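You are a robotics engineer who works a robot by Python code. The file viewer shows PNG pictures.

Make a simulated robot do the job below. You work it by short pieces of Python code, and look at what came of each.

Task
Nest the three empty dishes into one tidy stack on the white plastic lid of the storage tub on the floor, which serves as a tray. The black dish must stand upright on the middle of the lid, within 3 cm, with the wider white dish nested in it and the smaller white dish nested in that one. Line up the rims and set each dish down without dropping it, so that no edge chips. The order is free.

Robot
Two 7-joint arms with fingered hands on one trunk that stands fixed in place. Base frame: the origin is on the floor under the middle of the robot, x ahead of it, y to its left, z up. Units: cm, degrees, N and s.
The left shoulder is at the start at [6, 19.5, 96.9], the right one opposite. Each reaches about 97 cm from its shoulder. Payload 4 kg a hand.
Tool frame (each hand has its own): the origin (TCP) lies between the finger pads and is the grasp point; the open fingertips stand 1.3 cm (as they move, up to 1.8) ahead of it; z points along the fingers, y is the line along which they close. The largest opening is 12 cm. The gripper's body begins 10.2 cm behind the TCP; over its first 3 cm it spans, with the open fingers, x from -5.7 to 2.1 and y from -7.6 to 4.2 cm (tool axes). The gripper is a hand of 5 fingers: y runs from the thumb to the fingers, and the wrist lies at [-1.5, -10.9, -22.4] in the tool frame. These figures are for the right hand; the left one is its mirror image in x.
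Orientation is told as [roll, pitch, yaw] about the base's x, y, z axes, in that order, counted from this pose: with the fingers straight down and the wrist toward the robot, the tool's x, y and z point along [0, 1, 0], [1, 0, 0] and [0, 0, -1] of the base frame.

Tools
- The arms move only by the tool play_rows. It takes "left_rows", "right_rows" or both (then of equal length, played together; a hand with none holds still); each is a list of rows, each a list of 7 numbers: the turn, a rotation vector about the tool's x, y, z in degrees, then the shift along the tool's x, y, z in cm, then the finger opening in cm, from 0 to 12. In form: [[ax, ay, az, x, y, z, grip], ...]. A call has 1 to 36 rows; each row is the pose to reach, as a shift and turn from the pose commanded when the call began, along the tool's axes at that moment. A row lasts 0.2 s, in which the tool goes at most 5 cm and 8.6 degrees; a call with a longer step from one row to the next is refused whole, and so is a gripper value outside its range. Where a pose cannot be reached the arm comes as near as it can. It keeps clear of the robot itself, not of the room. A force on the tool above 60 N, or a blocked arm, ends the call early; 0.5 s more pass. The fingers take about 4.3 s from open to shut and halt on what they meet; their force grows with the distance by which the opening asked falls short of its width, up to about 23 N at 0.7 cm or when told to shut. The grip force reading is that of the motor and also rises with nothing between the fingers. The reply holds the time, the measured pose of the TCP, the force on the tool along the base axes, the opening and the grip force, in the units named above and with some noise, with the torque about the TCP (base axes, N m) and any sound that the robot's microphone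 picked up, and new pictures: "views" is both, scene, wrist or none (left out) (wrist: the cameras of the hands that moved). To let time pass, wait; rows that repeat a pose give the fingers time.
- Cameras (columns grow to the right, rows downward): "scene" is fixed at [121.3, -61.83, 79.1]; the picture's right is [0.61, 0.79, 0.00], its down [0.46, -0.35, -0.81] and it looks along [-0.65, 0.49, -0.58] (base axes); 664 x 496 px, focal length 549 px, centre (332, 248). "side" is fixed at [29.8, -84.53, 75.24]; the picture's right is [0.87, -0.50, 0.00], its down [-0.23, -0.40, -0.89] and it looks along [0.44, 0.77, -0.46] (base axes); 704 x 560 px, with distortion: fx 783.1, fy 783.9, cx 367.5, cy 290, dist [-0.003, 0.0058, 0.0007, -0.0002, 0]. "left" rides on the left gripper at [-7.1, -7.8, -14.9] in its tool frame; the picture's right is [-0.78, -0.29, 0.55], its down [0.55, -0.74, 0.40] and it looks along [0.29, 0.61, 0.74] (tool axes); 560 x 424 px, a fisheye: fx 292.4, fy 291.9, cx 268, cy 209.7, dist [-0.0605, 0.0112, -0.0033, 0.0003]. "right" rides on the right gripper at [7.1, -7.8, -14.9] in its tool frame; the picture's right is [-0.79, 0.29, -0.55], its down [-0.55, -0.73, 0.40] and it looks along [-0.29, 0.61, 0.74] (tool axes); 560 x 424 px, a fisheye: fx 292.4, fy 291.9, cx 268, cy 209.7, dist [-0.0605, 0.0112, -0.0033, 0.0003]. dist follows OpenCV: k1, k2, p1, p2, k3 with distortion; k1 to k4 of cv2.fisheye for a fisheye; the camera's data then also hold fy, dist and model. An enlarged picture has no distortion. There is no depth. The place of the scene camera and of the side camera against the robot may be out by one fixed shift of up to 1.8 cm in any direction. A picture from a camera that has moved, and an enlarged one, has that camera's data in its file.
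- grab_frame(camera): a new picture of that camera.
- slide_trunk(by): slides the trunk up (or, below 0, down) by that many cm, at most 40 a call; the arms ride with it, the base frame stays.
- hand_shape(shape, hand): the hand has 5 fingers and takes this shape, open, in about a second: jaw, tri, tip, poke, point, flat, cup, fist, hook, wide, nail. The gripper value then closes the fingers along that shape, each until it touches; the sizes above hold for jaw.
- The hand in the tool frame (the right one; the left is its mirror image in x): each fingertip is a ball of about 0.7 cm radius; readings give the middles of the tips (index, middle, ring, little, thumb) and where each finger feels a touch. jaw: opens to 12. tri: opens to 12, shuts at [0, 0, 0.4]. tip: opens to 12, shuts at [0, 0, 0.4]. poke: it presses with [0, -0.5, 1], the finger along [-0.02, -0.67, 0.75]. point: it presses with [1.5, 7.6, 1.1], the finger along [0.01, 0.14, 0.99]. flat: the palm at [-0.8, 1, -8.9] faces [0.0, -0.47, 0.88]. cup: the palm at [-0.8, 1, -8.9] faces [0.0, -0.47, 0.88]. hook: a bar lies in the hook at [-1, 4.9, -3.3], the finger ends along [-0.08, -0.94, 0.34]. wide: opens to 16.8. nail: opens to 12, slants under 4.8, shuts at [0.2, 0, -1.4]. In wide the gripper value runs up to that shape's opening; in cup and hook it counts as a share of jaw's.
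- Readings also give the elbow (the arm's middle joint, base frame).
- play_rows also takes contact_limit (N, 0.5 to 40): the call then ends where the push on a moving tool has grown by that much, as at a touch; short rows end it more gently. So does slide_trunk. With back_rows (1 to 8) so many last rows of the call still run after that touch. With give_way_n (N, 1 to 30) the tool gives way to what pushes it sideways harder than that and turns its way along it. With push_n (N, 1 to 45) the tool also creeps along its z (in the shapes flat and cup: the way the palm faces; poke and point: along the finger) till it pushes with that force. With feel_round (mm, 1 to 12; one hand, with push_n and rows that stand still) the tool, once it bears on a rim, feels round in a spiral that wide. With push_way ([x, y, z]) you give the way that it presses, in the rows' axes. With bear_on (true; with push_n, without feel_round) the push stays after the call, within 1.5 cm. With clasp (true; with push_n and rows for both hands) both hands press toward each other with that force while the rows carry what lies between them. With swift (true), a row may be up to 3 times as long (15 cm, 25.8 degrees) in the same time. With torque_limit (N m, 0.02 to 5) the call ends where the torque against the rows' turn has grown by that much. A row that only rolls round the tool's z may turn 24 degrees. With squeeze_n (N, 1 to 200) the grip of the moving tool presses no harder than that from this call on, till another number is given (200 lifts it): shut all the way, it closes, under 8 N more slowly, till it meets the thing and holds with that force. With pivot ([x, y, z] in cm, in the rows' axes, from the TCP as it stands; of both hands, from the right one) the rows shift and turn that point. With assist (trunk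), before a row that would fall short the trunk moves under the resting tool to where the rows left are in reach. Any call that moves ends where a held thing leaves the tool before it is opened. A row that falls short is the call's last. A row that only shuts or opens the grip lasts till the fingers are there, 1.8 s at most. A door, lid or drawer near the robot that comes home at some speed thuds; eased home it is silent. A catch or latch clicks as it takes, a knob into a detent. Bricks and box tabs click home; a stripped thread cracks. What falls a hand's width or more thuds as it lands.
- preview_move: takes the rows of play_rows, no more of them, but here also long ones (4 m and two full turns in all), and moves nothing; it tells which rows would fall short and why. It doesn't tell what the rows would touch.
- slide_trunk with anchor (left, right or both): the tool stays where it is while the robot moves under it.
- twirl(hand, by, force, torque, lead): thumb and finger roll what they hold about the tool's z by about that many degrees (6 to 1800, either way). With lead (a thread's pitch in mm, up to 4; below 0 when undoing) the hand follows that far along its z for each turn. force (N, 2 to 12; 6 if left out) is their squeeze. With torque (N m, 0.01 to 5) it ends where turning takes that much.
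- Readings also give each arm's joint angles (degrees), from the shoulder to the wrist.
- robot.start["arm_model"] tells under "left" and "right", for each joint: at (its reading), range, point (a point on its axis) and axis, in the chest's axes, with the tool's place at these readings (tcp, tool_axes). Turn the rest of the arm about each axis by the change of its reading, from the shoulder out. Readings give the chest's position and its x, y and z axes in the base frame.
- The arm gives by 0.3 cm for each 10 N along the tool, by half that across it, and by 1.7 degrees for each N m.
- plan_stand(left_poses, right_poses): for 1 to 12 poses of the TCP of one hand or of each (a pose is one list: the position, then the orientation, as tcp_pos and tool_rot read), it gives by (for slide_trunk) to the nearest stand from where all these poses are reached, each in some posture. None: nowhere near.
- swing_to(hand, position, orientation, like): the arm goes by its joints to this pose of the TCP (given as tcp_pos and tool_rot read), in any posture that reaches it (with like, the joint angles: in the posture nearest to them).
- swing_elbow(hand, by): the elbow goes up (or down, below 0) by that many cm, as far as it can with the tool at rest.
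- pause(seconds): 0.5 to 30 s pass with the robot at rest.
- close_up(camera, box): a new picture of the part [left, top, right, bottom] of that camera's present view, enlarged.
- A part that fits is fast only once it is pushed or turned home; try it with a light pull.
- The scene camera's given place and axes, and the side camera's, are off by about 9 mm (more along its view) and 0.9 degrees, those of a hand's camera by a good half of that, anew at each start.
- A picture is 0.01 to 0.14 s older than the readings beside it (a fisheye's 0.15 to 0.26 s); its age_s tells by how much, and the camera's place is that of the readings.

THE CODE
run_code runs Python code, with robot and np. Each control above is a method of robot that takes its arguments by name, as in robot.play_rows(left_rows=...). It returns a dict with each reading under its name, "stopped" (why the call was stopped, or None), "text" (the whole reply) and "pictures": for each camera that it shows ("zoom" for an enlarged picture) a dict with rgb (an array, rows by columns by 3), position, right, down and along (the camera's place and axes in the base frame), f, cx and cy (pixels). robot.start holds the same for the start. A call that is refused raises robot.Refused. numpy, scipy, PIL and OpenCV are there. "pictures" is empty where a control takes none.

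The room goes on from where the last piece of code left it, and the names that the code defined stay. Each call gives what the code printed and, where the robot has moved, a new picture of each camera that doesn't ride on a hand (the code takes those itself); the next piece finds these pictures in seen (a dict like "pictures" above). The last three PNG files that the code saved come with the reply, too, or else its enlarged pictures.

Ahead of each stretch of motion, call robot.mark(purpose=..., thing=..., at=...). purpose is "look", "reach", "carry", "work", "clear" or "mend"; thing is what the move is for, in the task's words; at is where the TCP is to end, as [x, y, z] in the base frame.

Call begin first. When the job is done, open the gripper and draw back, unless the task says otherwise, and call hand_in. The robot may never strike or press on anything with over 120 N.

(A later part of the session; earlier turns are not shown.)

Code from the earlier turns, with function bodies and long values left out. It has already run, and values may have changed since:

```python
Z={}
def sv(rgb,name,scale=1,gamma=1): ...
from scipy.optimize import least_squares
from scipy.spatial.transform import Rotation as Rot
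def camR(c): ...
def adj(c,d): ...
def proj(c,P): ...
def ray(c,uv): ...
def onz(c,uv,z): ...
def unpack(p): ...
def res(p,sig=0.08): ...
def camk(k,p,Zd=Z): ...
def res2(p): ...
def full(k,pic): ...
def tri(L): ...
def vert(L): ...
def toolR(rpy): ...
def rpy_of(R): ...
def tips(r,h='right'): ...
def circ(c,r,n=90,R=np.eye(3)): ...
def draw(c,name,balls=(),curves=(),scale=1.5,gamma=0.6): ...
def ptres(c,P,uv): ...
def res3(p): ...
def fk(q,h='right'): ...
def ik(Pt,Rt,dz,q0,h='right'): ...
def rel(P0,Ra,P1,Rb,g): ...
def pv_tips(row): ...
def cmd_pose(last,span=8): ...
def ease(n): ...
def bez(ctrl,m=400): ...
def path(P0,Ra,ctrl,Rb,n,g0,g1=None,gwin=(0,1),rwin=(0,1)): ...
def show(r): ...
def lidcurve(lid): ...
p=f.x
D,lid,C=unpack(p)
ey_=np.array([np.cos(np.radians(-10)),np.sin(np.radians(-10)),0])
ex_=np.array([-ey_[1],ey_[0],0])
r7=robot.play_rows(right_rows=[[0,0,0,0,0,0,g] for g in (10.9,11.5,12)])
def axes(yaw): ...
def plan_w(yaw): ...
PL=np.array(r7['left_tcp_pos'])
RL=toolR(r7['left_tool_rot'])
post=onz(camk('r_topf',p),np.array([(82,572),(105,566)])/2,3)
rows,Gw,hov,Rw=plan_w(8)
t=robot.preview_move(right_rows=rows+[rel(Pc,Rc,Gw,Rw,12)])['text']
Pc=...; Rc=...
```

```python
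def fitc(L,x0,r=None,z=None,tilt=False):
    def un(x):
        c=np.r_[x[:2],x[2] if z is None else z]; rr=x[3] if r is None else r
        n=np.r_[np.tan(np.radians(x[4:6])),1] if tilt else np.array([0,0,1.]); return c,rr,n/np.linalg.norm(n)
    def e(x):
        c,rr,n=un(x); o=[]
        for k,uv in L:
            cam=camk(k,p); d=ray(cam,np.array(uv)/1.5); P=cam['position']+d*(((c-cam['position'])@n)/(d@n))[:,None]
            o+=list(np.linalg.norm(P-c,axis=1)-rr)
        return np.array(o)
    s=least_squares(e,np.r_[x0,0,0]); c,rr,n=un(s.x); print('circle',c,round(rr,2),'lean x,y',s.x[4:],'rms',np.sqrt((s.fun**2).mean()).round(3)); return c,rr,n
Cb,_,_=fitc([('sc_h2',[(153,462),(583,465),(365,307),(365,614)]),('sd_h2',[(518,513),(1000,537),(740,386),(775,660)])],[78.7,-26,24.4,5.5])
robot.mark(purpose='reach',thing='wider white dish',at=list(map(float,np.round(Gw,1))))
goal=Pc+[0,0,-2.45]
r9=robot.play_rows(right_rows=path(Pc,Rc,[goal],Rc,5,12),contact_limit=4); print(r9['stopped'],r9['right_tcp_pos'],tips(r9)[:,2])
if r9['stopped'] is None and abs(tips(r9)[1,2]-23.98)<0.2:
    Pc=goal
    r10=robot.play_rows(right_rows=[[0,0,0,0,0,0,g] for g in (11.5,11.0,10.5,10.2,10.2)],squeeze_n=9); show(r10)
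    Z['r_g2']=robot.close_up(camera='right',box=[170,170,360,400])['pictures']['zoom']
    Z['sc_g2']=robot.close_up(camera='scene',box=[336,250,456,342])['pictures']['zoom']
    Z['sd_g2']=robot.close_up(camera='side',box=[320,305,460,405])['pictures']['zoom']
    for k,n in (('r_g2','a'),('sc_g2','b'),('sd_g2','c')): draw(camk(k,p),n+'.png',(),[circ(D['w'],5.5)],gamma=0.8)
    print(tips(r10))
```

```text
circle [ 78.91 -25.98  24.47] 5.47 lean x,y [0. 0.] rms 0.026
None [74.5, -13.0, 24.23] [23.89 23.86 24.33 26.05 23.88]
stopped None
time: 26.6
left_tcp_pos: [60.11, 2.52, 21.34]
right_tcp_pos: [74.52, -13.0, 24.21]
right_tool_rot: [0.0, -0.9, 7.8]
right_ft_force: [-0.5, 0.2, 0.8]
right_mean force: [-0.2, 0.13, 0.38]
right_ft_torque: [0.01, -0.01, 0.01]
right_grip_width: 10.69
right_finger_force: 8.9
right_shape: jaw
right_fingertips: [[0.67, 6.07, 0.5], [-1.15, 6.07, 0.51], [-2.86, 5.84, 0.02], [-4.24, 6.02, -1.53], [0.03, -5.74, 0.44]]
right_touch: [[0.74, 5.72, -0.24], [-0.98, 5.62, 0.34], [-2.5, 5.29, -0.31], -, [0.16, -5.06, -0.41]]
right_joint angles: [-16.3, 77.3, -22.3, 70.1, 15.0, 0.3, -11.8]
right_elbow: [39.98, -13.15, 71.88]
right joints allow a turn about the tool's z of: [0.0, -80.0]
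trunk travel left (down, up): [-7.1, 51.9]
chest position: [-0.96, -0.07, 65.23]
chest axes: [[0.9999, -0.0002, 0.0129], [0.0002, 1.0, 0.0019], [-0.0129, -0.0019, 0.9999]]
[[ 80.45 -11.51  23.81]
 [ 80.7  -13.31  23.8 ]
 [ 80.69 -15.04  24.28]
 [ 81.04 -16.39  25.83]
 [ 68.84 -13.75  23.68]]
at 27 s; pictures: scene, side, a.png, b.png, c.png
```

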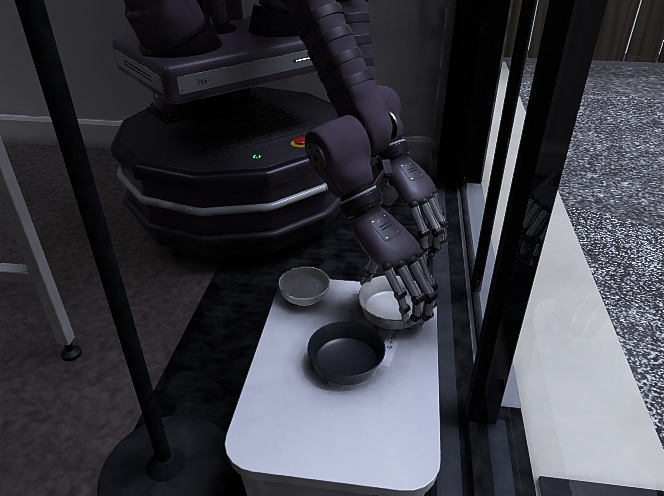

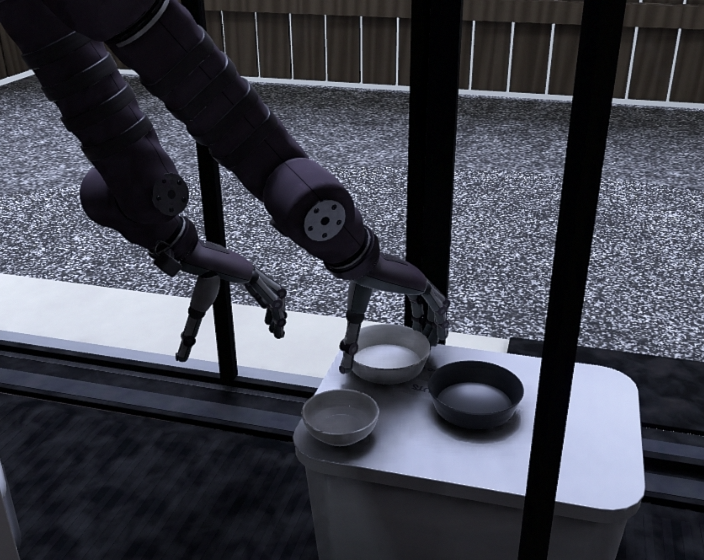

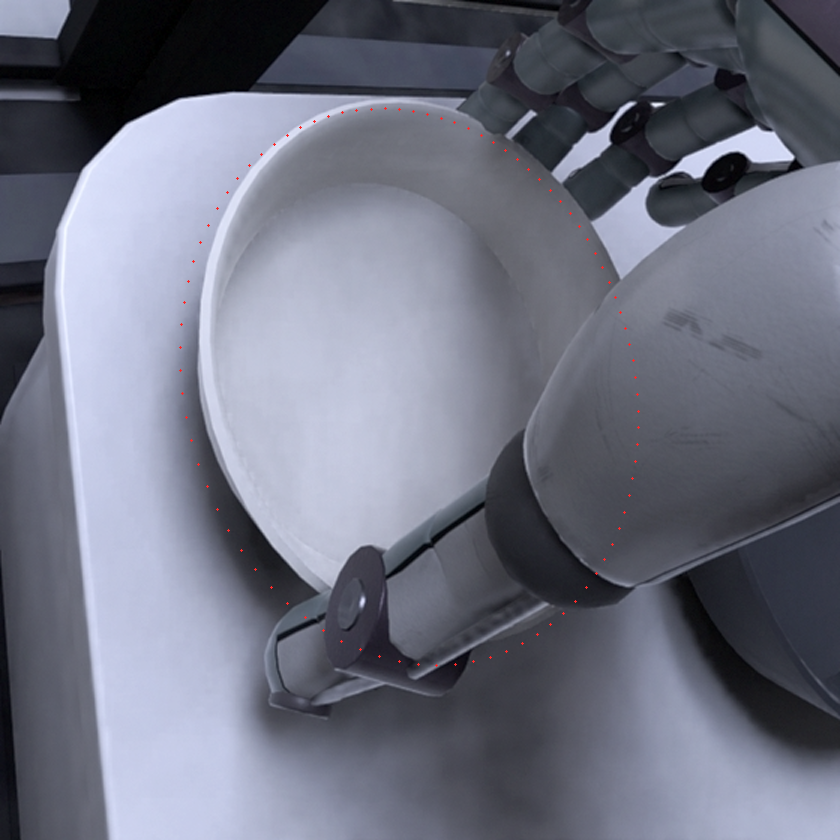

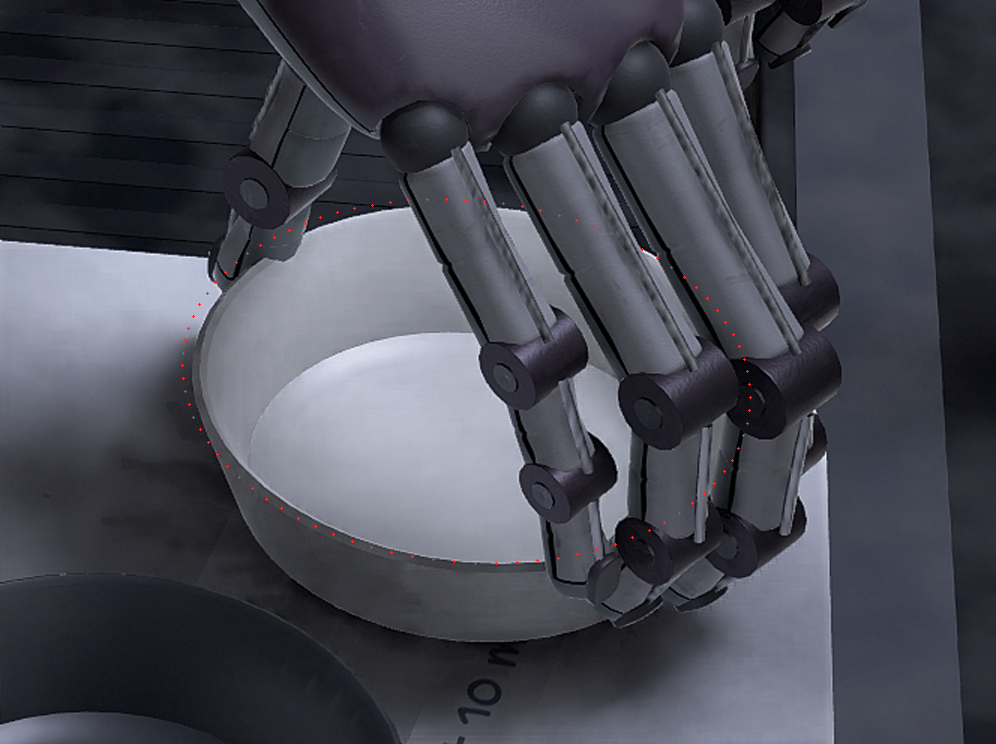

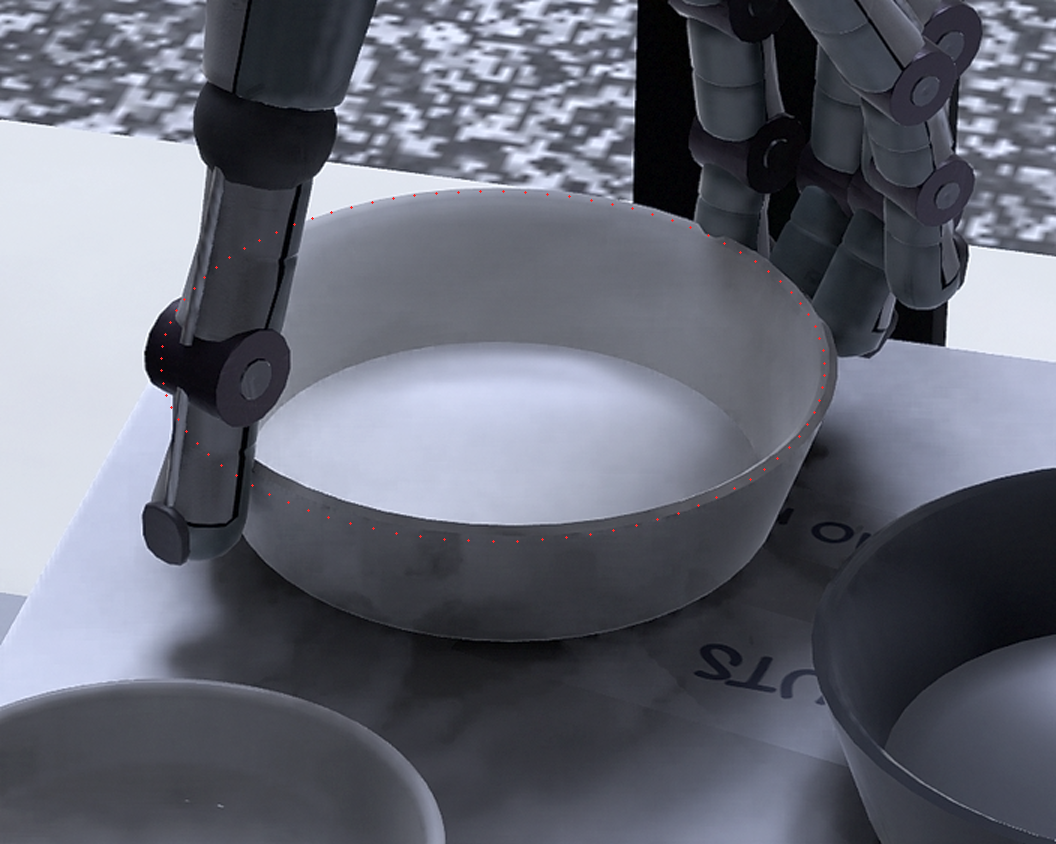

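```python
Cw,_,_=fitc([('sc_g2',[(193,365),(500,571),(380,210),(300,524)]),('sd_g2',[(837,365),(500,188),(510,537),(320,218),(300,500)])],[74.7,-13.3,24.4,5.5])
off=Cw-np.array(r10['right_tcp_pos']); print(off)
dxy=np.r_[Cb[:2]-Cw[:2],0]; Pg2=Pc.copy()
goal=Pc+dxy+[0,0,3.2]
rows=path(Pc,Rc,[Pc+[0,0,6],Pc+[0,0,6.5],Pc+dxy+[0,0,5.5],Pc+dxy+[0,0,6],goal],Rc,15,10.2)
print(np.array([Rc@np.array(q[3:6]) for q in rows]))
t=robot.preview_move(right_rows=rows+[rel(Pc,Rc,goal-[0,0,2.6],Rc,10.2)])['text']; print(t)
if t.startswith('every row') and np.linalg.norm(Cw-D['w'][:3])<0.5:
    robot.mark(purpose='carry',thing='wider white dish',at=list(map(float,np.round(Pc+dxy+[0,0,1],1))))
    r11=robot.play_rows(right_rows=rows); show(r11); Pc=goal
    Z['r_c2']=robot.close_up(camera='right',box=[170,170,360,400])['pictures']['zoom']
    Z['sc_c2']=robot.close_up(camera='scene',box=[280,292,420,397])['pictures']['zoom']
    Z['sd_c2']=robot.close_up(camera='side',box=[410,325,555,440])['pictures']['zoom']
    cur=[circ(Cb,5.48),circ(np.r_[Cb[:2],r11['right_tcp_pos'][2]+off[2]],5.48)]
    for k,n in (('r_c2','a'),('sc_c2','b'),('sd_c2','c')): draw(camk(k,p),n+'.png',(),cur,gamma=0.8)
    print(np.array(r11['right_tcp_pos'])+off-Cb)
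```

```text
circle [ 74.75 -13.27  24.42] 5.51 lean x,y [0. 0.] rms 0.032
[ 0.23 -0.27  0.21]
[[  0.    -0.     0.2 ]
 [  0.    -0.     0.81]
 [  0.01  -0.03   1.78]
 [  0.08  -0.23   3.07]
 [  0.33  -1.     4.4 ]
 [  0.81  -2.48   5.22]
 [  1.4   -4.26   5.59]
 [  2.    -6.11   5.72]
 [  2.6   -7.92   5.7 ]
 [  3.15  -9.61   5.58]
 [  3.64 -11.09   5.33]
 [  4.01 -12.23   4.83]
 [  4.15 -12.68   4.01]
 [  4.17 -12.71   3.4 ]
 [  4.17 -12.71   3.2 ]]
every row is in reach
right fingertips at the last pose, as now bent (base frame): [[84.5, -24.4, 24.5], [84.7, -26.0, 24.5], [84.6, -27.8, 25.0], [85.0, -29.2, 26.5], [72.9, -26.6, 24.3]]
stopped None
time: 30.0
left_tcp_pos: [60.12, 2.52, 21.34]
right_tcp_pos: [78.55, -25.8, 27.62]
right_tool_rot: [0.0, -0.9, 7.8]
right_ft_force: [0.6, 0.2, -1.2]
right_ft_torque: [-0.02, 0.01, 0.0]
right_grip_width: 10.66
right_finger_force: 8.4
right_shape: jaw
right_fingertips: [[0.64, 6.07, 0.5], [-1.09, 5.97, 0.55], [-2.77, 5.74, 0.13], [-4.33, 5.88, -1.42], [0.02, -5.83, 0.39]]
right_touch: [[0.62, 5.72, -0.13], [-1.15, 5.38, 0.25], [-2.49, 5.22, -0.09], -, [0.08, -5.18, -0.39]]
right_joint angles: [0.7, 72.3, -12.7, 59.6, 5.5, 10.8, -20.1]
right_elbow: [40.7, -22.98, 71.3]
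right joints allow a turn about the tool's z of: [30.0, -50.0]
trunk travel left (down, up): [-7.1, 51.9]
chest position: [-0.95, -0.1, 65.24]
chest axes: [[0.9999, -0.0002, 0.0128], [0.0002, 1.0, 0.0023], [-0.0128, -0.0023, 0.9999]]
[-0.14 -0.09  3.36]
at 30 s; pictures: scene, side, a.png, b.png, c.png
```

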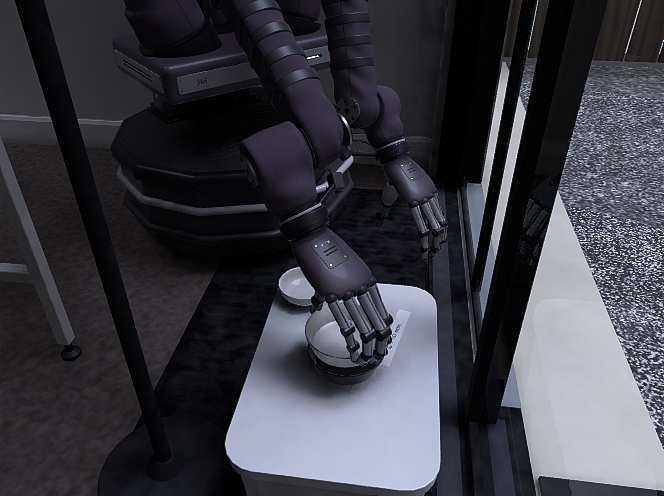

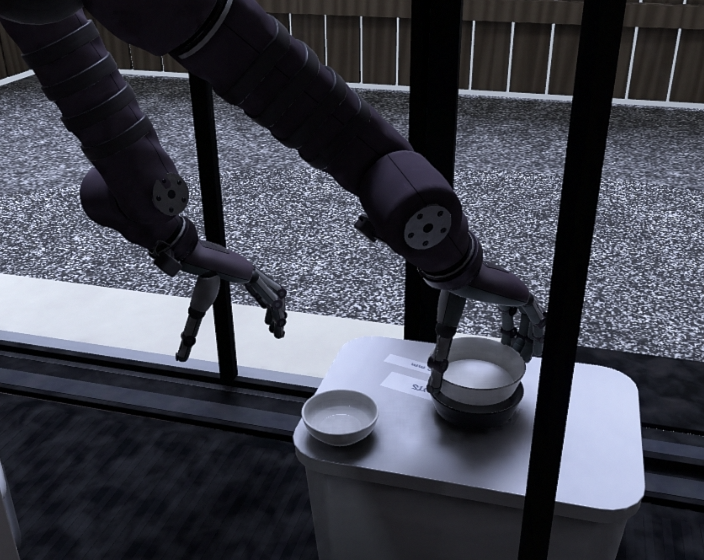

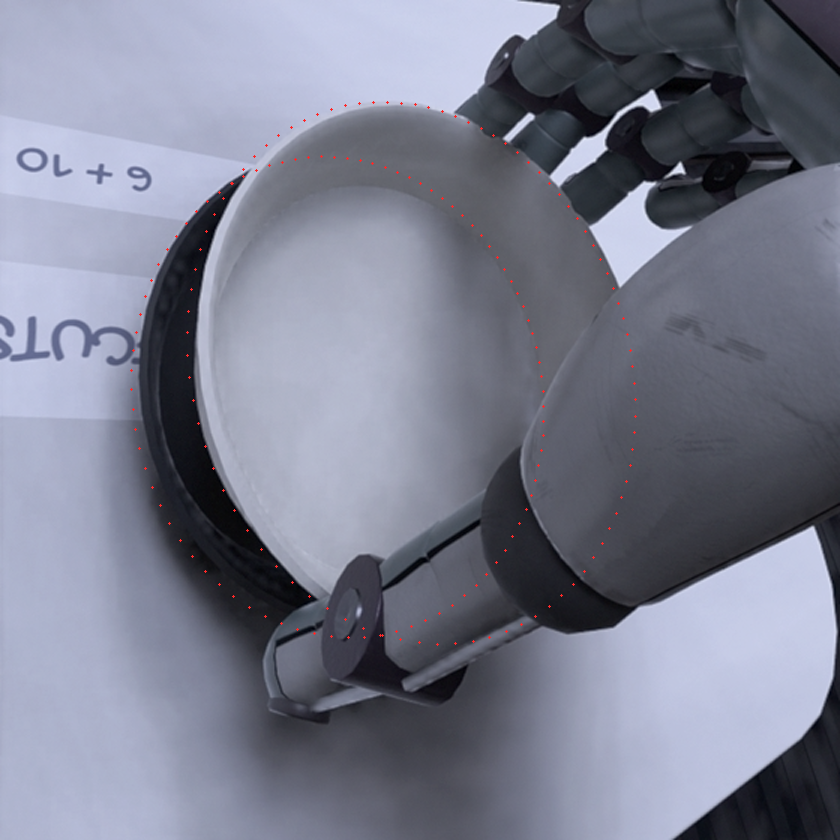

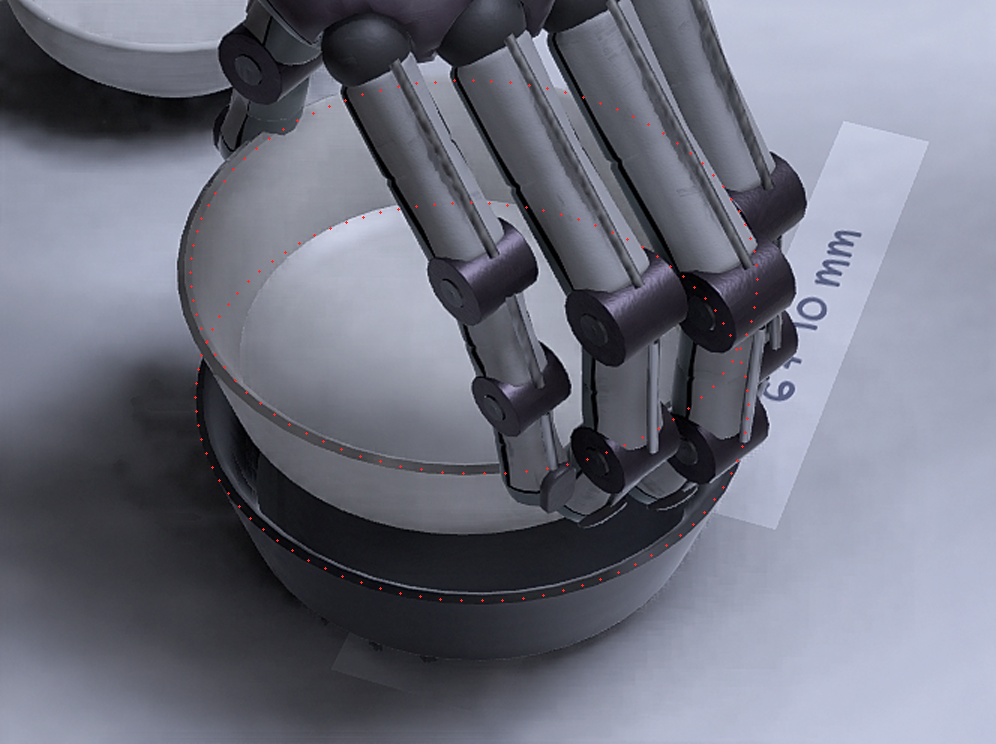

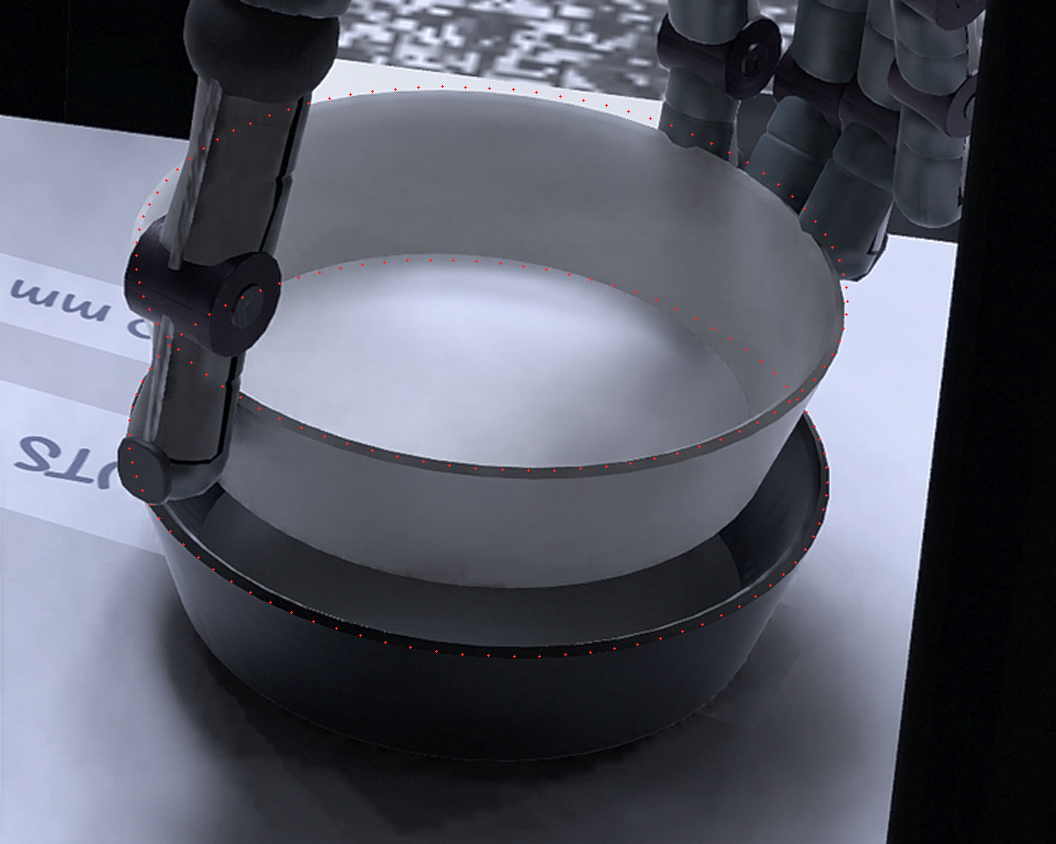

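```python
Lw=[('sc_c2',[(178,268),(450,474),(300,441),(330,97),(430,77),(570,91)]),('sd_c2',[(845,320),(450,89),(540,478),(133,225),(300,427),(750,432),(640,124)])]
Cw2,_,_=fitc(Lw,[78.8,-26,27.8,5.5]); fitc(Lw,[78.8,-26,27.8,5.5],tilt=True)
cor=np.r_[Cb[:2]-Cw2[:2],0]; print(cor)
assert np.linalg.norm(cor)<0.4
ds=[0.2,0.5,0.85,1.15,1.4,1.6,1.75]+list(1.75+0.1*np.arange(1,12))
rows=[rel(Pc,Rc,Pc+cor*min(1,d/1.0)+[0,0,-d],Rc,10.2) for d in ds]
r12=robot.play_rows(right_rows=rows,contact_limit=2.5); show(r12)
Z['r_c3']=robot.close_up(camera='right',box=[170,170,360,400])['pictures']['zoom']
Z['sc_c3']=robot.close_up(camera='scene',box=[280,292,420,397])['pictures']['zoom']
Z['sd_c3']=robot.close_up(camera='side',box=[410,325,555,440])['pictures']['zoom']
cur=[circ(Cb,5.48),circ(np.r_[Cb[:2],r12['right_tcp_pos'][2]+off[2]],5.48)]
for k,n in (('r_c3','a'),('sc_c3','b'),('sd_c3','c')): draw(camk(k,p),n+'.png',(),cur,gamma=0.8)
print(np.array(r12['right_tcp_pos'])+off-Cb)
```

```text
circle [ 78.75 -26.13  27.88] 5.51 lean x,y [0. 0.] rms 0.081
circle [ 78.77 -26.12  27.87] 5.48 lean x,y [ 0.95 -0.66] rms 0.049
[0.16 0.15 0.  ]
stopped stopped in row 15 (right hand): the force on the tool changed by as much as was asked; the commanded pose now lies on the row's line, as far along as the tool got
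time: 33.4
left_tcp_pos: [60.11, 2.52, 21.33]
right_tcp_pos: [78.68, -25.51, 25.5]
right_tool_rot: [0.0, -1.0, 7.8]
right_ft_force: [-0.3, 0.4, 0.6]
right_ft_torque: [0.01, -0.03, 0.01]
right_grip_width: 10.54
right_finger_force: 9.2
right_shape: jaw
right_fingertips: [[0.64, 6.07, 0.5], [-1.09, 5.97, 0.55], [-2.79, 5.71, 0.11], [-4.33, 5.88, -1.42], [0.02, -5.7, 0.38]]
right_touch: [[0.72, 5.68, -0.13], [-1.0, 5.49, 0.53], [-2.45, 5.06, -0.19], -, [0.03, -5.11, -0.37]]
right_joint angles: [1.6, 75.4, -12.2, 57.0, 5.0, 10.1, -19.9]
right_elbow: [41.03, -22.87, 69.53]
right joints allow a turn about the tool's z of: [30.0, -40.0]
trunk travel left (down, up): [-7.2, 51.8]
chest position: [-0.96, -0.09, 65.23]
chest axes: [[0.9999, -0.0002, 0.0129], [0.0002, 1.0, 0.0022], [-0.0129, -0.0022, 0.9999]]
stopped in row 15 (right hand): the force on the tool changed by as much as was asked; the commanded pose now lies on the row's line, as far along as the tool got
[-0.01  0.2   1.24]
at 33 s; pictures: scene, side, a.png, b.png, c.png
```

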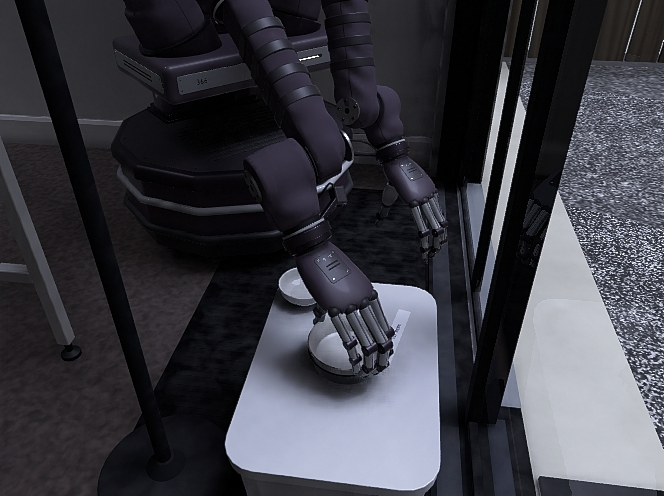

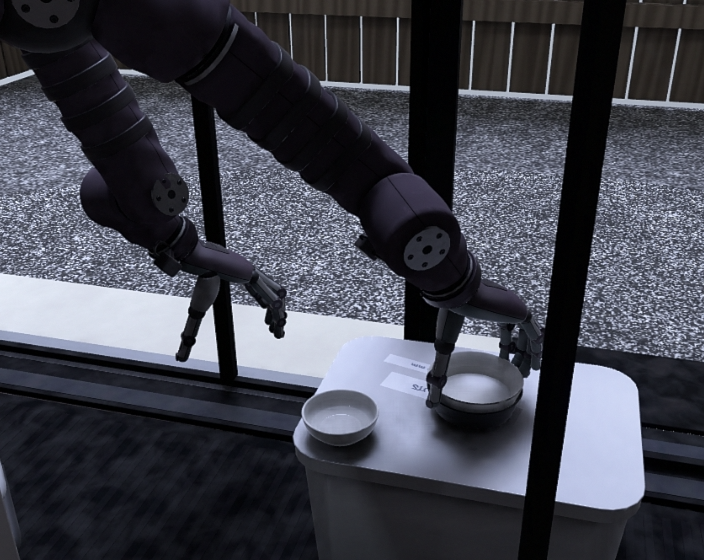

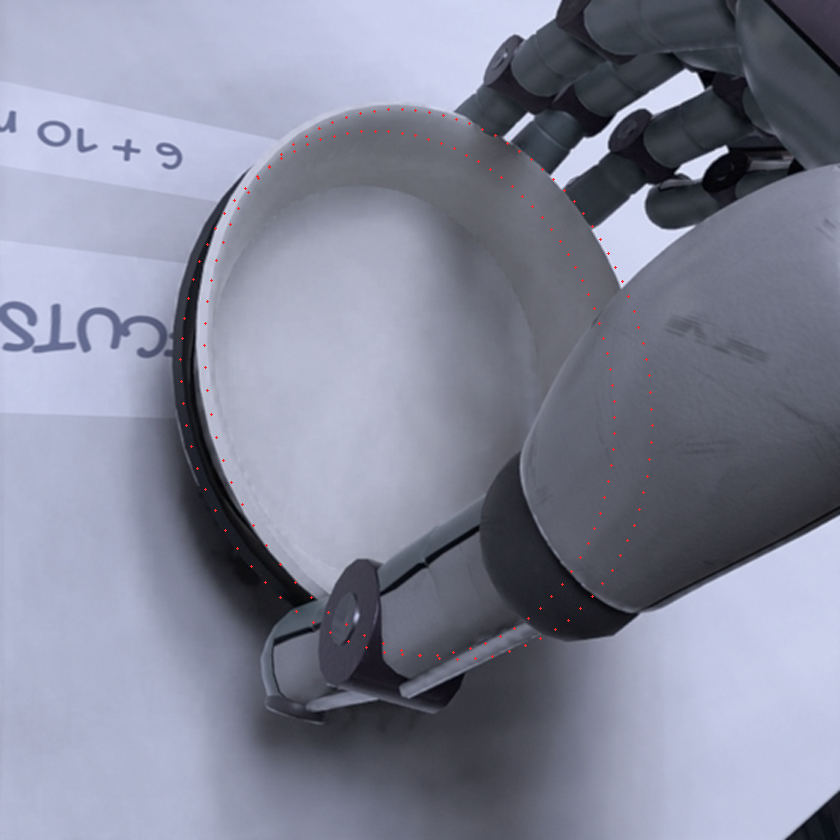

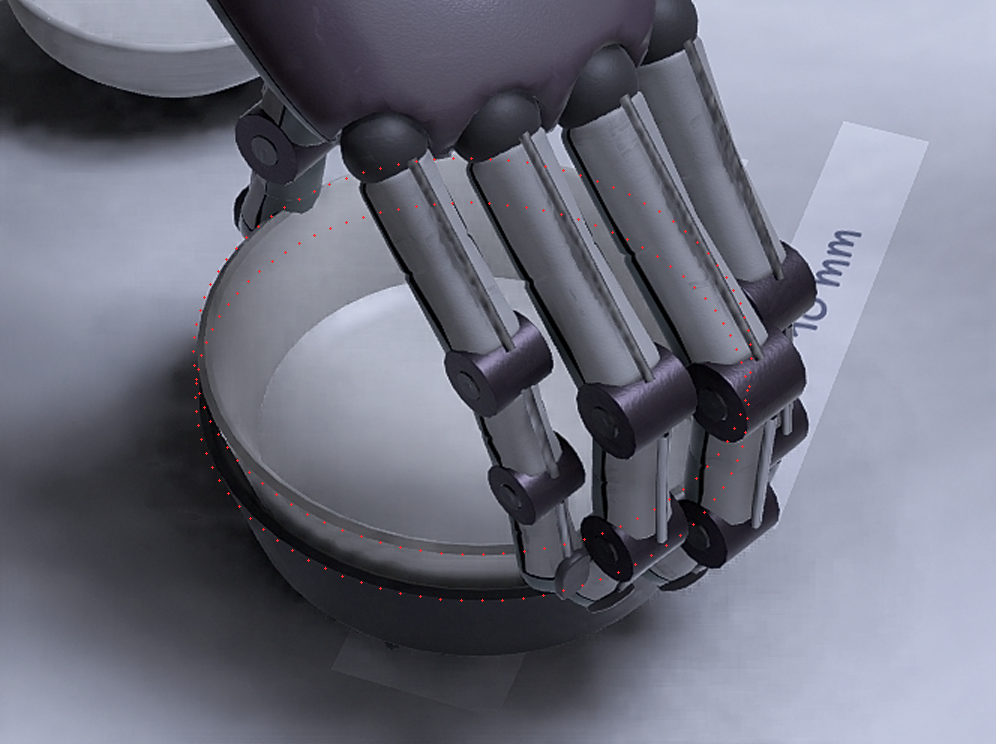

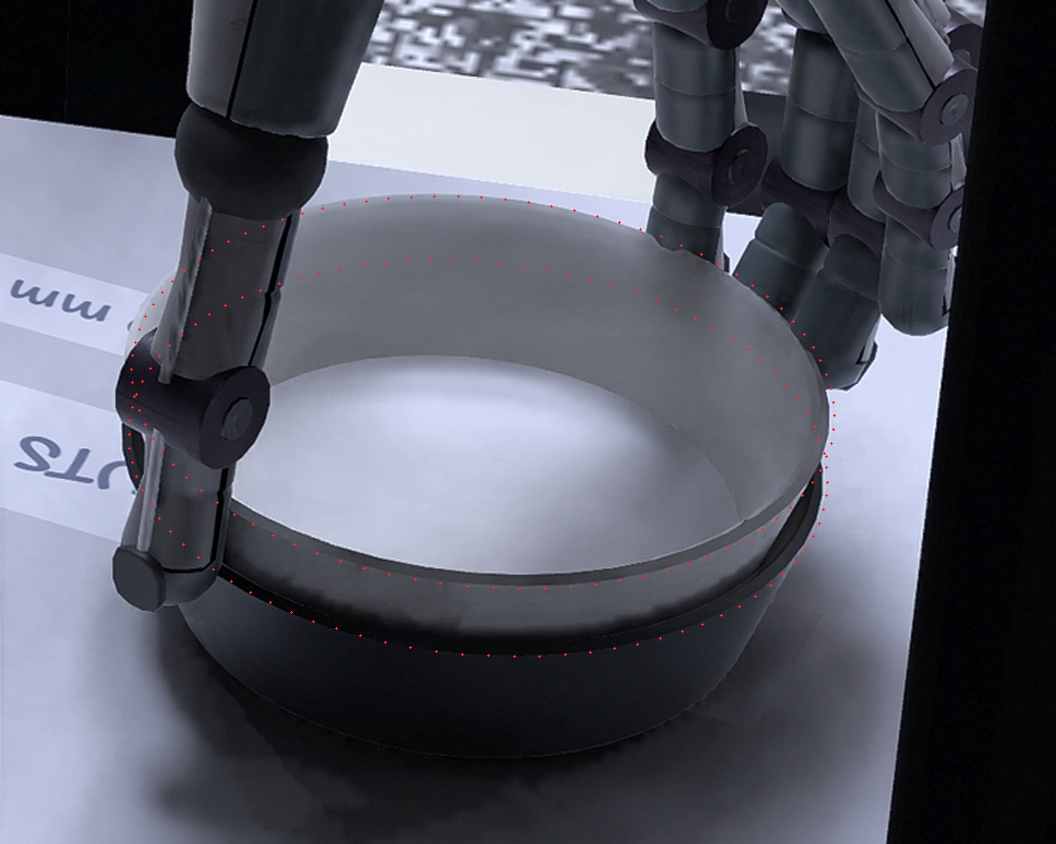

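```python
Pc,_=cmd_pose(r12,5)
goal=Pc+[0,0,5]
robot.mark(purpose='clear',thing='wider white dish',at=list(map(float,np.round(goal,1))))
rows=[[0,0,0,0,0,0,g] for g in (10.7,11.1,11.6,12)]+path(Pc,Rc,[goal],Rc,6,12)
r13=robot.play_rows(right_rows=rows); show(r13); Pc=goal
Z['r_c4']=robot.close_up(camera='right',box=[150,190,340,400])['pictures']['zoom']
Z['sc_c4']=robot.close_up(camera='scene',box=[280,292,420,397])['pictures']['zoom']
Z['sd_c4']=robot.close_up(camera='side',box=[410,325,555,440])['pictures']['zoom']
cur=[circ(Cb,5.48),circ(Cb+[0,0,1.2],5.48)]
for k,n in (('r_c4','a'),('sc_c4','b'),('sd_c4','c')): draw(camk(k,p),n+'.png',(),cur,gamma=0.8)
```

```text
cmd [ 78.67 -25.65  25.37] [-0.13 -0.97  7.98] 14 0.036555331864033036 meas [78.68, -25.51, 25.5] [0.0, -1.0, 7.8]
stopped None
time: 36.9
left_tcp_pos: [60.11, 2.52, 21.34]
right_tcp_pos: [78.76, -25.61, 30.44]
right_tool_rot: [0.0, -0.9, 7.8]
right_ft_force: [-0.3, -1.0, -0.4]
right_ft_torque: [0.0, 0.01, -0.06]
right_grip_width: 11.85
right_finger_force: 0.1
right_shape: jaw
right_fingertips: [[0.67, 6.67, 0.5], [-1.11, 6.72, 0.38], [-2.8, 6.72, -0.03], [-4.31, 6.36, -1.5], [0.09, -6.73, 0.1]]
right_joint angles: [-0.9, 69.5, -13.6, 61.2, 5.5, 12.3, -19.0]
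right_elbow: [40.26, -23.03, 73.16]
right joints allow a turn about the tool's z of: [30.0, -50.0]
trunk travel left (down, up): [-7.2, 51.8]
chest position: [-0.95, -0.1, 65.24]
chest axes: [[0.9999, -0.0002, 0.0129], [0.0002, 1.0, 0.0023], [-0.0129, -0.0023, 0.9999]]
at 37 s; pictures: scene, side, a.png, b.png, c.png
```

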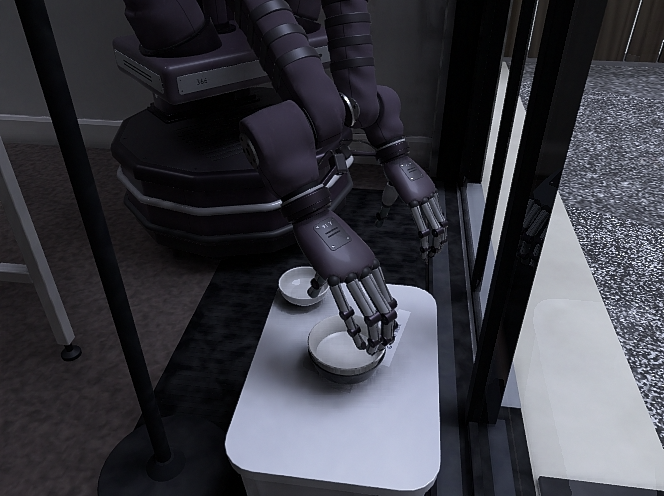

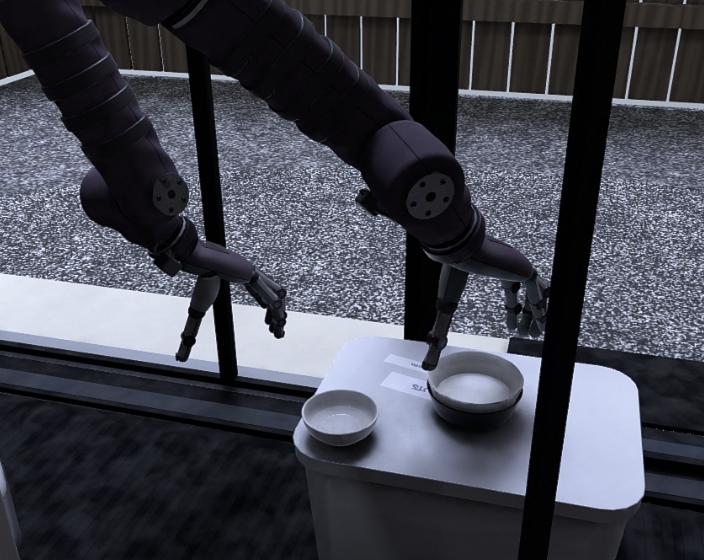

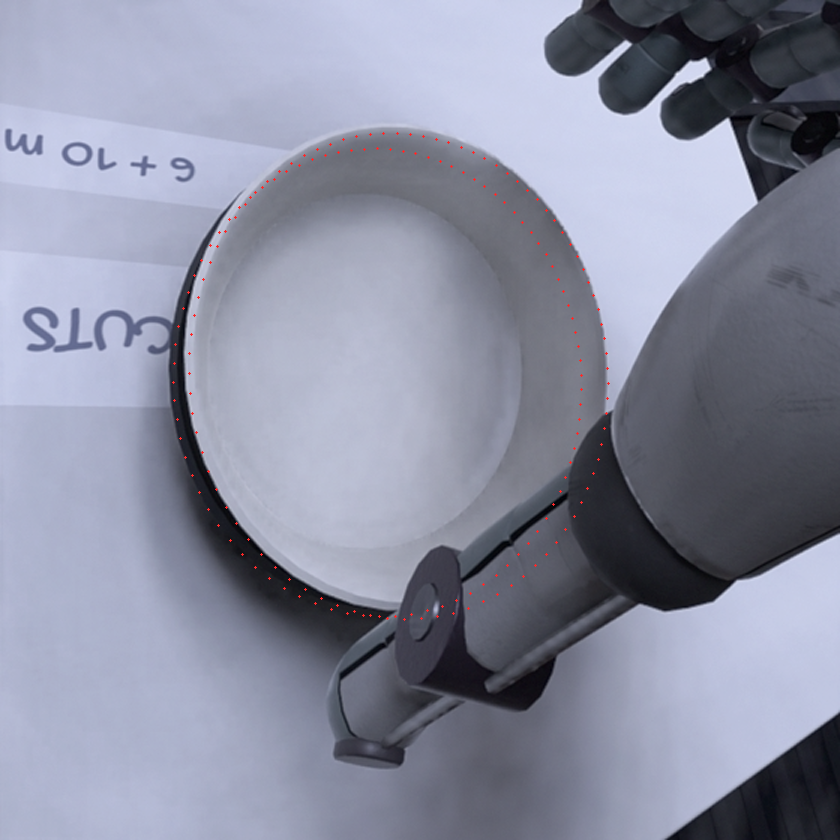

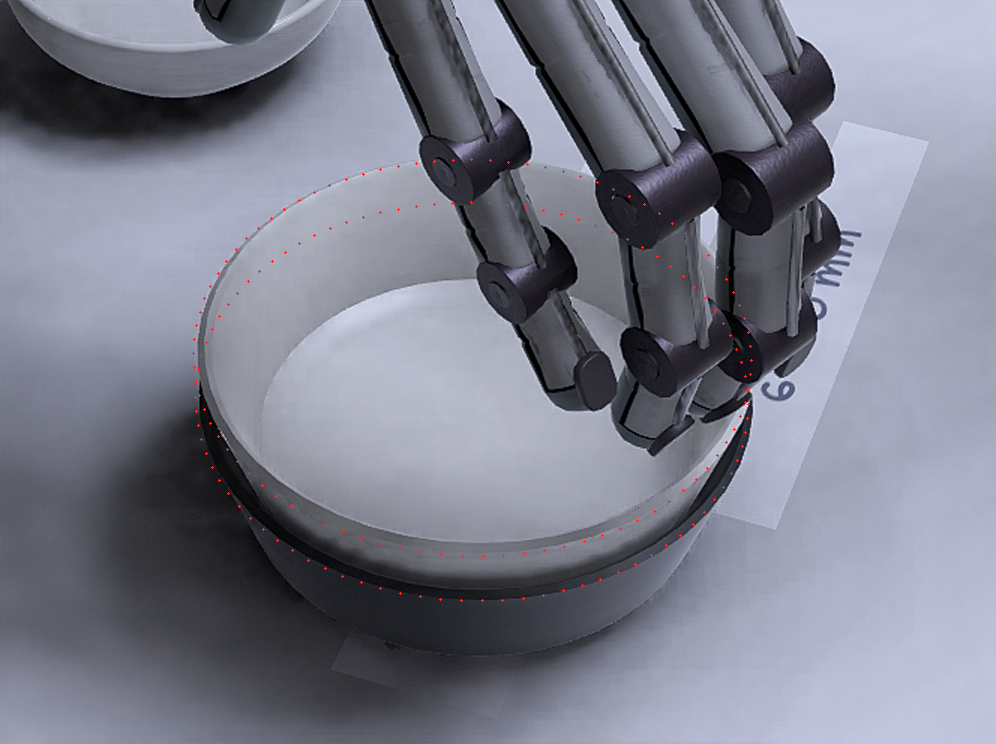

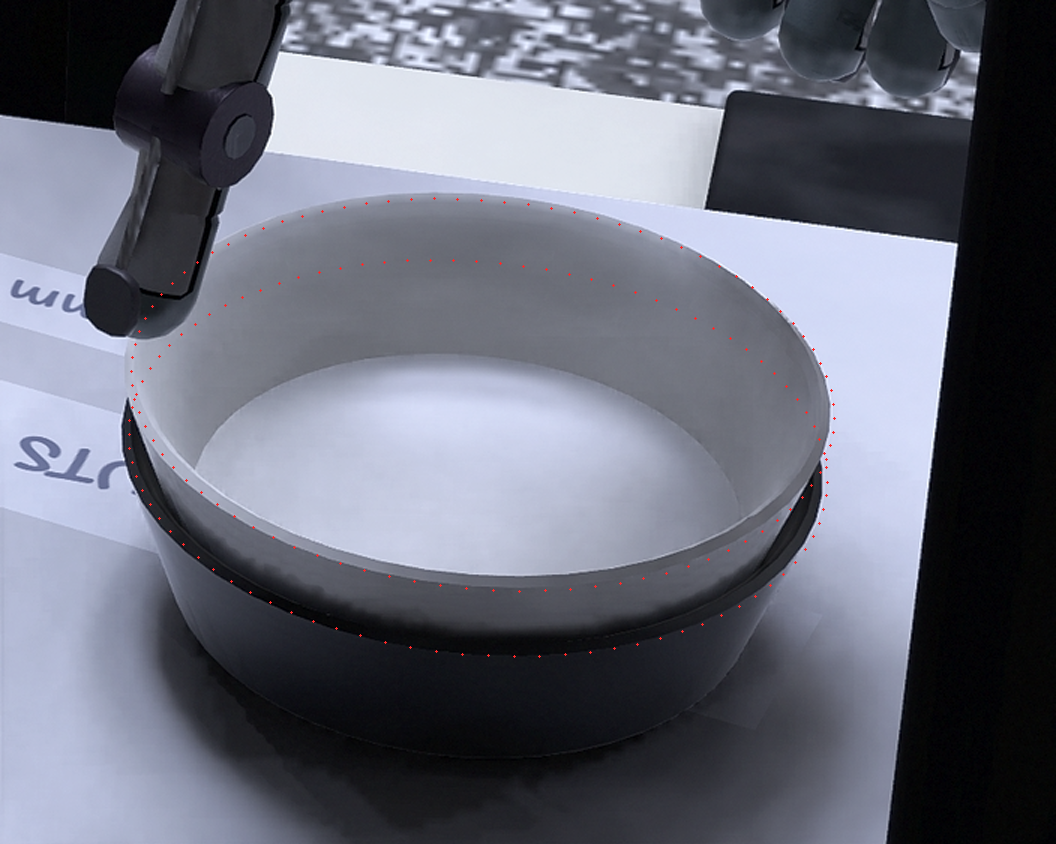

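```python
Lw=[('sc_c4',[(198,345),(480,553),(300,199),(410,160),(580,170),(680,503),(300,498)]),('sd_c4',[(125,365),(831,412),(450,193),(520,587),(250,229),(700,251),(300,547),(720,549)])]
Cw3,_,_=fitc(Lw,[78.8,-26,25.7,5.5]); fitc(Lw,[78.8,-26,25.7,5.5],tilt=True)
fitc([('r_c4',[(184,360),(390,124),(608,370),(380,611),(250,188),(520,178),(250,542)])],[78.8,-26,25.7,5.5],r=5.48)
c=camk('sd_s',p)
sil=[(111,252),(114,278),(125,305),(150,353),(175,381),(200,402),(235,422),(270,437),(305,448),(345,452),(390,447),(430,433),(465,416),(500,393),(545,350),(570,295),(580,268),(583,245)]
sil=np.array(sil,float); t=np.linspace(0,len(sil)-1,200); sil=np.c_[np.interp(t,range(len(sil)),sil[:,0]),np.interp(t,range(len(sil)),sil[:,1])]
prof=[]
for d in np.arange(0,3.1,0.25):
    P=onz(c,sil,D['s'][2]-d); rr=np.hypot(*(P[:,:2]-D['s'][:2]).T); prof.append((d,rr[:100].min(),rr[100:].min()))
print(np.array(prof))
draw(c,'a.png',(),[circ(D['s'][:3]-[0,0,d],(a+b)/2,60) for d,a,b in prof[::2]],gamma=0.6)
```

```text
circle [ 78.93 -25.8   25.67] 5.52 lean x,y [0. 0.] rms 0.054
circle [ 78.94 -25.79  25.66] 5.54 lean x,y [-0.05  0.46] rms 0.049
circle [ 78.93 -25.77  25.88] 5.48 lean x,y [0. 0.] rms 0.023
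[[0.   4.26 4.27]
 [0.25 4.22 4.22]
 [0.5  4.14 4.14]
 [0.75 4.05 4.05]
 [1.   3.96 3.97]
 [1.25 3.86 3.86]
 [1.5  3.71 3.69]
 [1.75 3.52 3.51]
 [2.   3.3  3.29]
 [2.25 3.06 3.05]
 [2.5  2.81 2.8 ]
 [2.75 2.54 2.52]
 [3.   2.25 2.24]]
at 37 s; pictures: a.png
```

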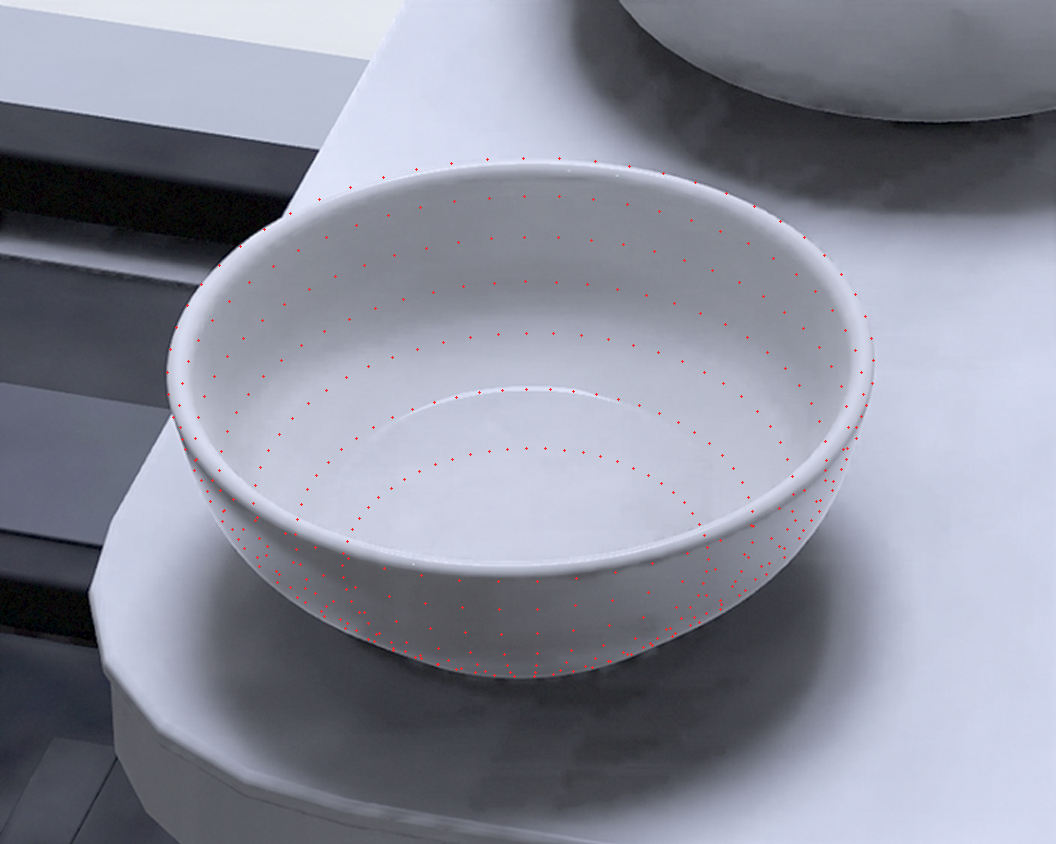

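```python
yaw=8; ex,ey=axes(yaw); Rs=toolR([0,-19,yaw])
pin=np.r_[D['s'][:2],23.78]-3.94*ey
Gs=pin-Rs@np.array([-0.2,0.1,0.45]); print(Gs)
rows=path(Pc,Rc,[np.r_[Gs[:2],31.5],np.r_[Gs[:2],30],Gs],Rs,20,12,2.2,gwin=(0,0.9),rwin=(0.05,0.9))
t=robot.preview_move(right_rows=rows)['text']; print(t)
for q in rows:
    R=Rc@Rot.from_rotvec(np.radians(q[:3])).as_matrix(); P=Pc+Rc@np.array(q[3:6]); h=min(12,q[6]+1)/2+0.7
    print(P,P+R@[0,h,0.5],P+R@[0,-h,0.4])
if t.startswith('every row'):
    robot.mark(purpose='reach',thing='smaller white dish',at=list(map(float,np.round(Gs,1))))
    r14=robot.hand_shape(shape='tri',hand='right'); show(r14)
```

```text
[ 59.06 -22.59  24.17]
every row is in reach
right fingertips at the last pose, as now bent (base frame): [[65.4, -21.1, 25.8], [65.6, -22.8, 25.9], [65.8, -24.5, 26.3], [65.2, -26.1, 27.6], [52.8, -23.4, 21.8]]
[ 78.53 -25.62  30.38] [ 85.17 -24.69  29.97] [ 71.9  -26.55  29.89]
[ 78.09 -25.55  30.4 ] [ 84.69 -24.63  30.  ] [ 71.51 -26.48  29.91]
[ 77.37 -25.44  30.44] [ 83.7  -24.55  30.04] [ 71.06 -26.33  29.94]
[ 76.39 -25.29  30.49] [ 82.46 -24.44  30.18] [ 70.36 -26.14  29.91]
[ 75.17 -25.1   30.55] [ 80.97 -24.29  30.35] [ 69.42 -25.91  29.86]
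[ 73.75 -24.88  30.61] [ 79.28 -24.1   30.52] [ 68.28 -25.65  29.81]
[ 72.15 -24.63  30.67] [ 77.41 -23.89  30.69] [ 66.97 -25.36  29.76]
[ 70.41 -24.36  30.71] [ 75.41 -23.66  30.84] [ 65.53 -25.05  29.69]
[ 68.59 -24.08  30.72] [ 73.31 -23.41  30.95] [ 64.   -24.72  29.6 ]
[ 66.72 -23.78  30.68] [ 71.17 -23.16  31.  ] [ 62.43 -24.39  29.47]
[ 64.85 -23.49  30.56] [ 69.02 -22.91  30.95] [ 60.86 -24.05  29.28]
[ 63.04 -23.21  30.31] [ 66.94 -22.66  30.76] [ 59.35 -23.73  28.98]
[ 61.37 -22.95  29.82] [ 65.   -22.44  30.31] [ 57.98 -23.43  28.47]
[ 60.05 -22.75  28.94] [ 63.4  -22.28  29.44] [ 56.95 -23.18  27.58]
[ 59.35 -22.64  27.7 ] [ 62.44 -22.2   28.18] [ 56.54 -23.03  26.35]
[ 59.13 -22.6   26.48] [ 61.95 -22.21  26.94] [ 56.59 -22.96  25.18]
[ 59.07 -22.6   25.49] [ 61.64 -22.23  25.86] [ 56.79 -22.92  24.28]
[ 59.06 -22.59  24.77] [ 61.38 -22.27  25.04] [ 57.04 -22.88  23.64]
[ 59.06 -22.59  24.32] [ 61.38 -22.27  24.6 ] [ 57.04 -22.88  23.2 ]
[ 59.06 -22.59  24.17] [ 61.38 -22.27  24.45] [ 57.04 -22.88  23.05]
stopped None
time: 37.8
left_tcp_pos: [60.11, 2.52, 21.34]
right_tcp_pos: [78.8, -25.68, 30.26]
right_tool_rot: [0.0, -0.9, 7.8]
right_ft_force: [-0.4, -0.5, -0.8]
right_ft_torque: [-0.01, 0.01, 0.02]
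right_grip_width: 11.97
right_finger_force: 0.0
right_shape: tri
right_fingertips: [[0.76, 6.61, 0.55], [-0.96, 6.7, 0.42], [-2.4, -0.97, -6.3], [-3.76, -1.29, -6.83], [0.09, -6.73, 0.1]]
right_joint angles: [-0.9, 69.5, -13.6, 61.1, 5.4, 12.3, -19.0]
right_elbow: [40.26, -23.03, 73.16]
trunk travel left (down, up): [-7.2, 51.8]
chest position: [-0.95, -0.1, 65.24]
chest axes: [[0.9999, -0.0002, 0.0128], [0.0002, 1.0, 0.0023], [-0.0128, -0.0023, 0.9999]]
at 38 s; pictures: scene, side
```

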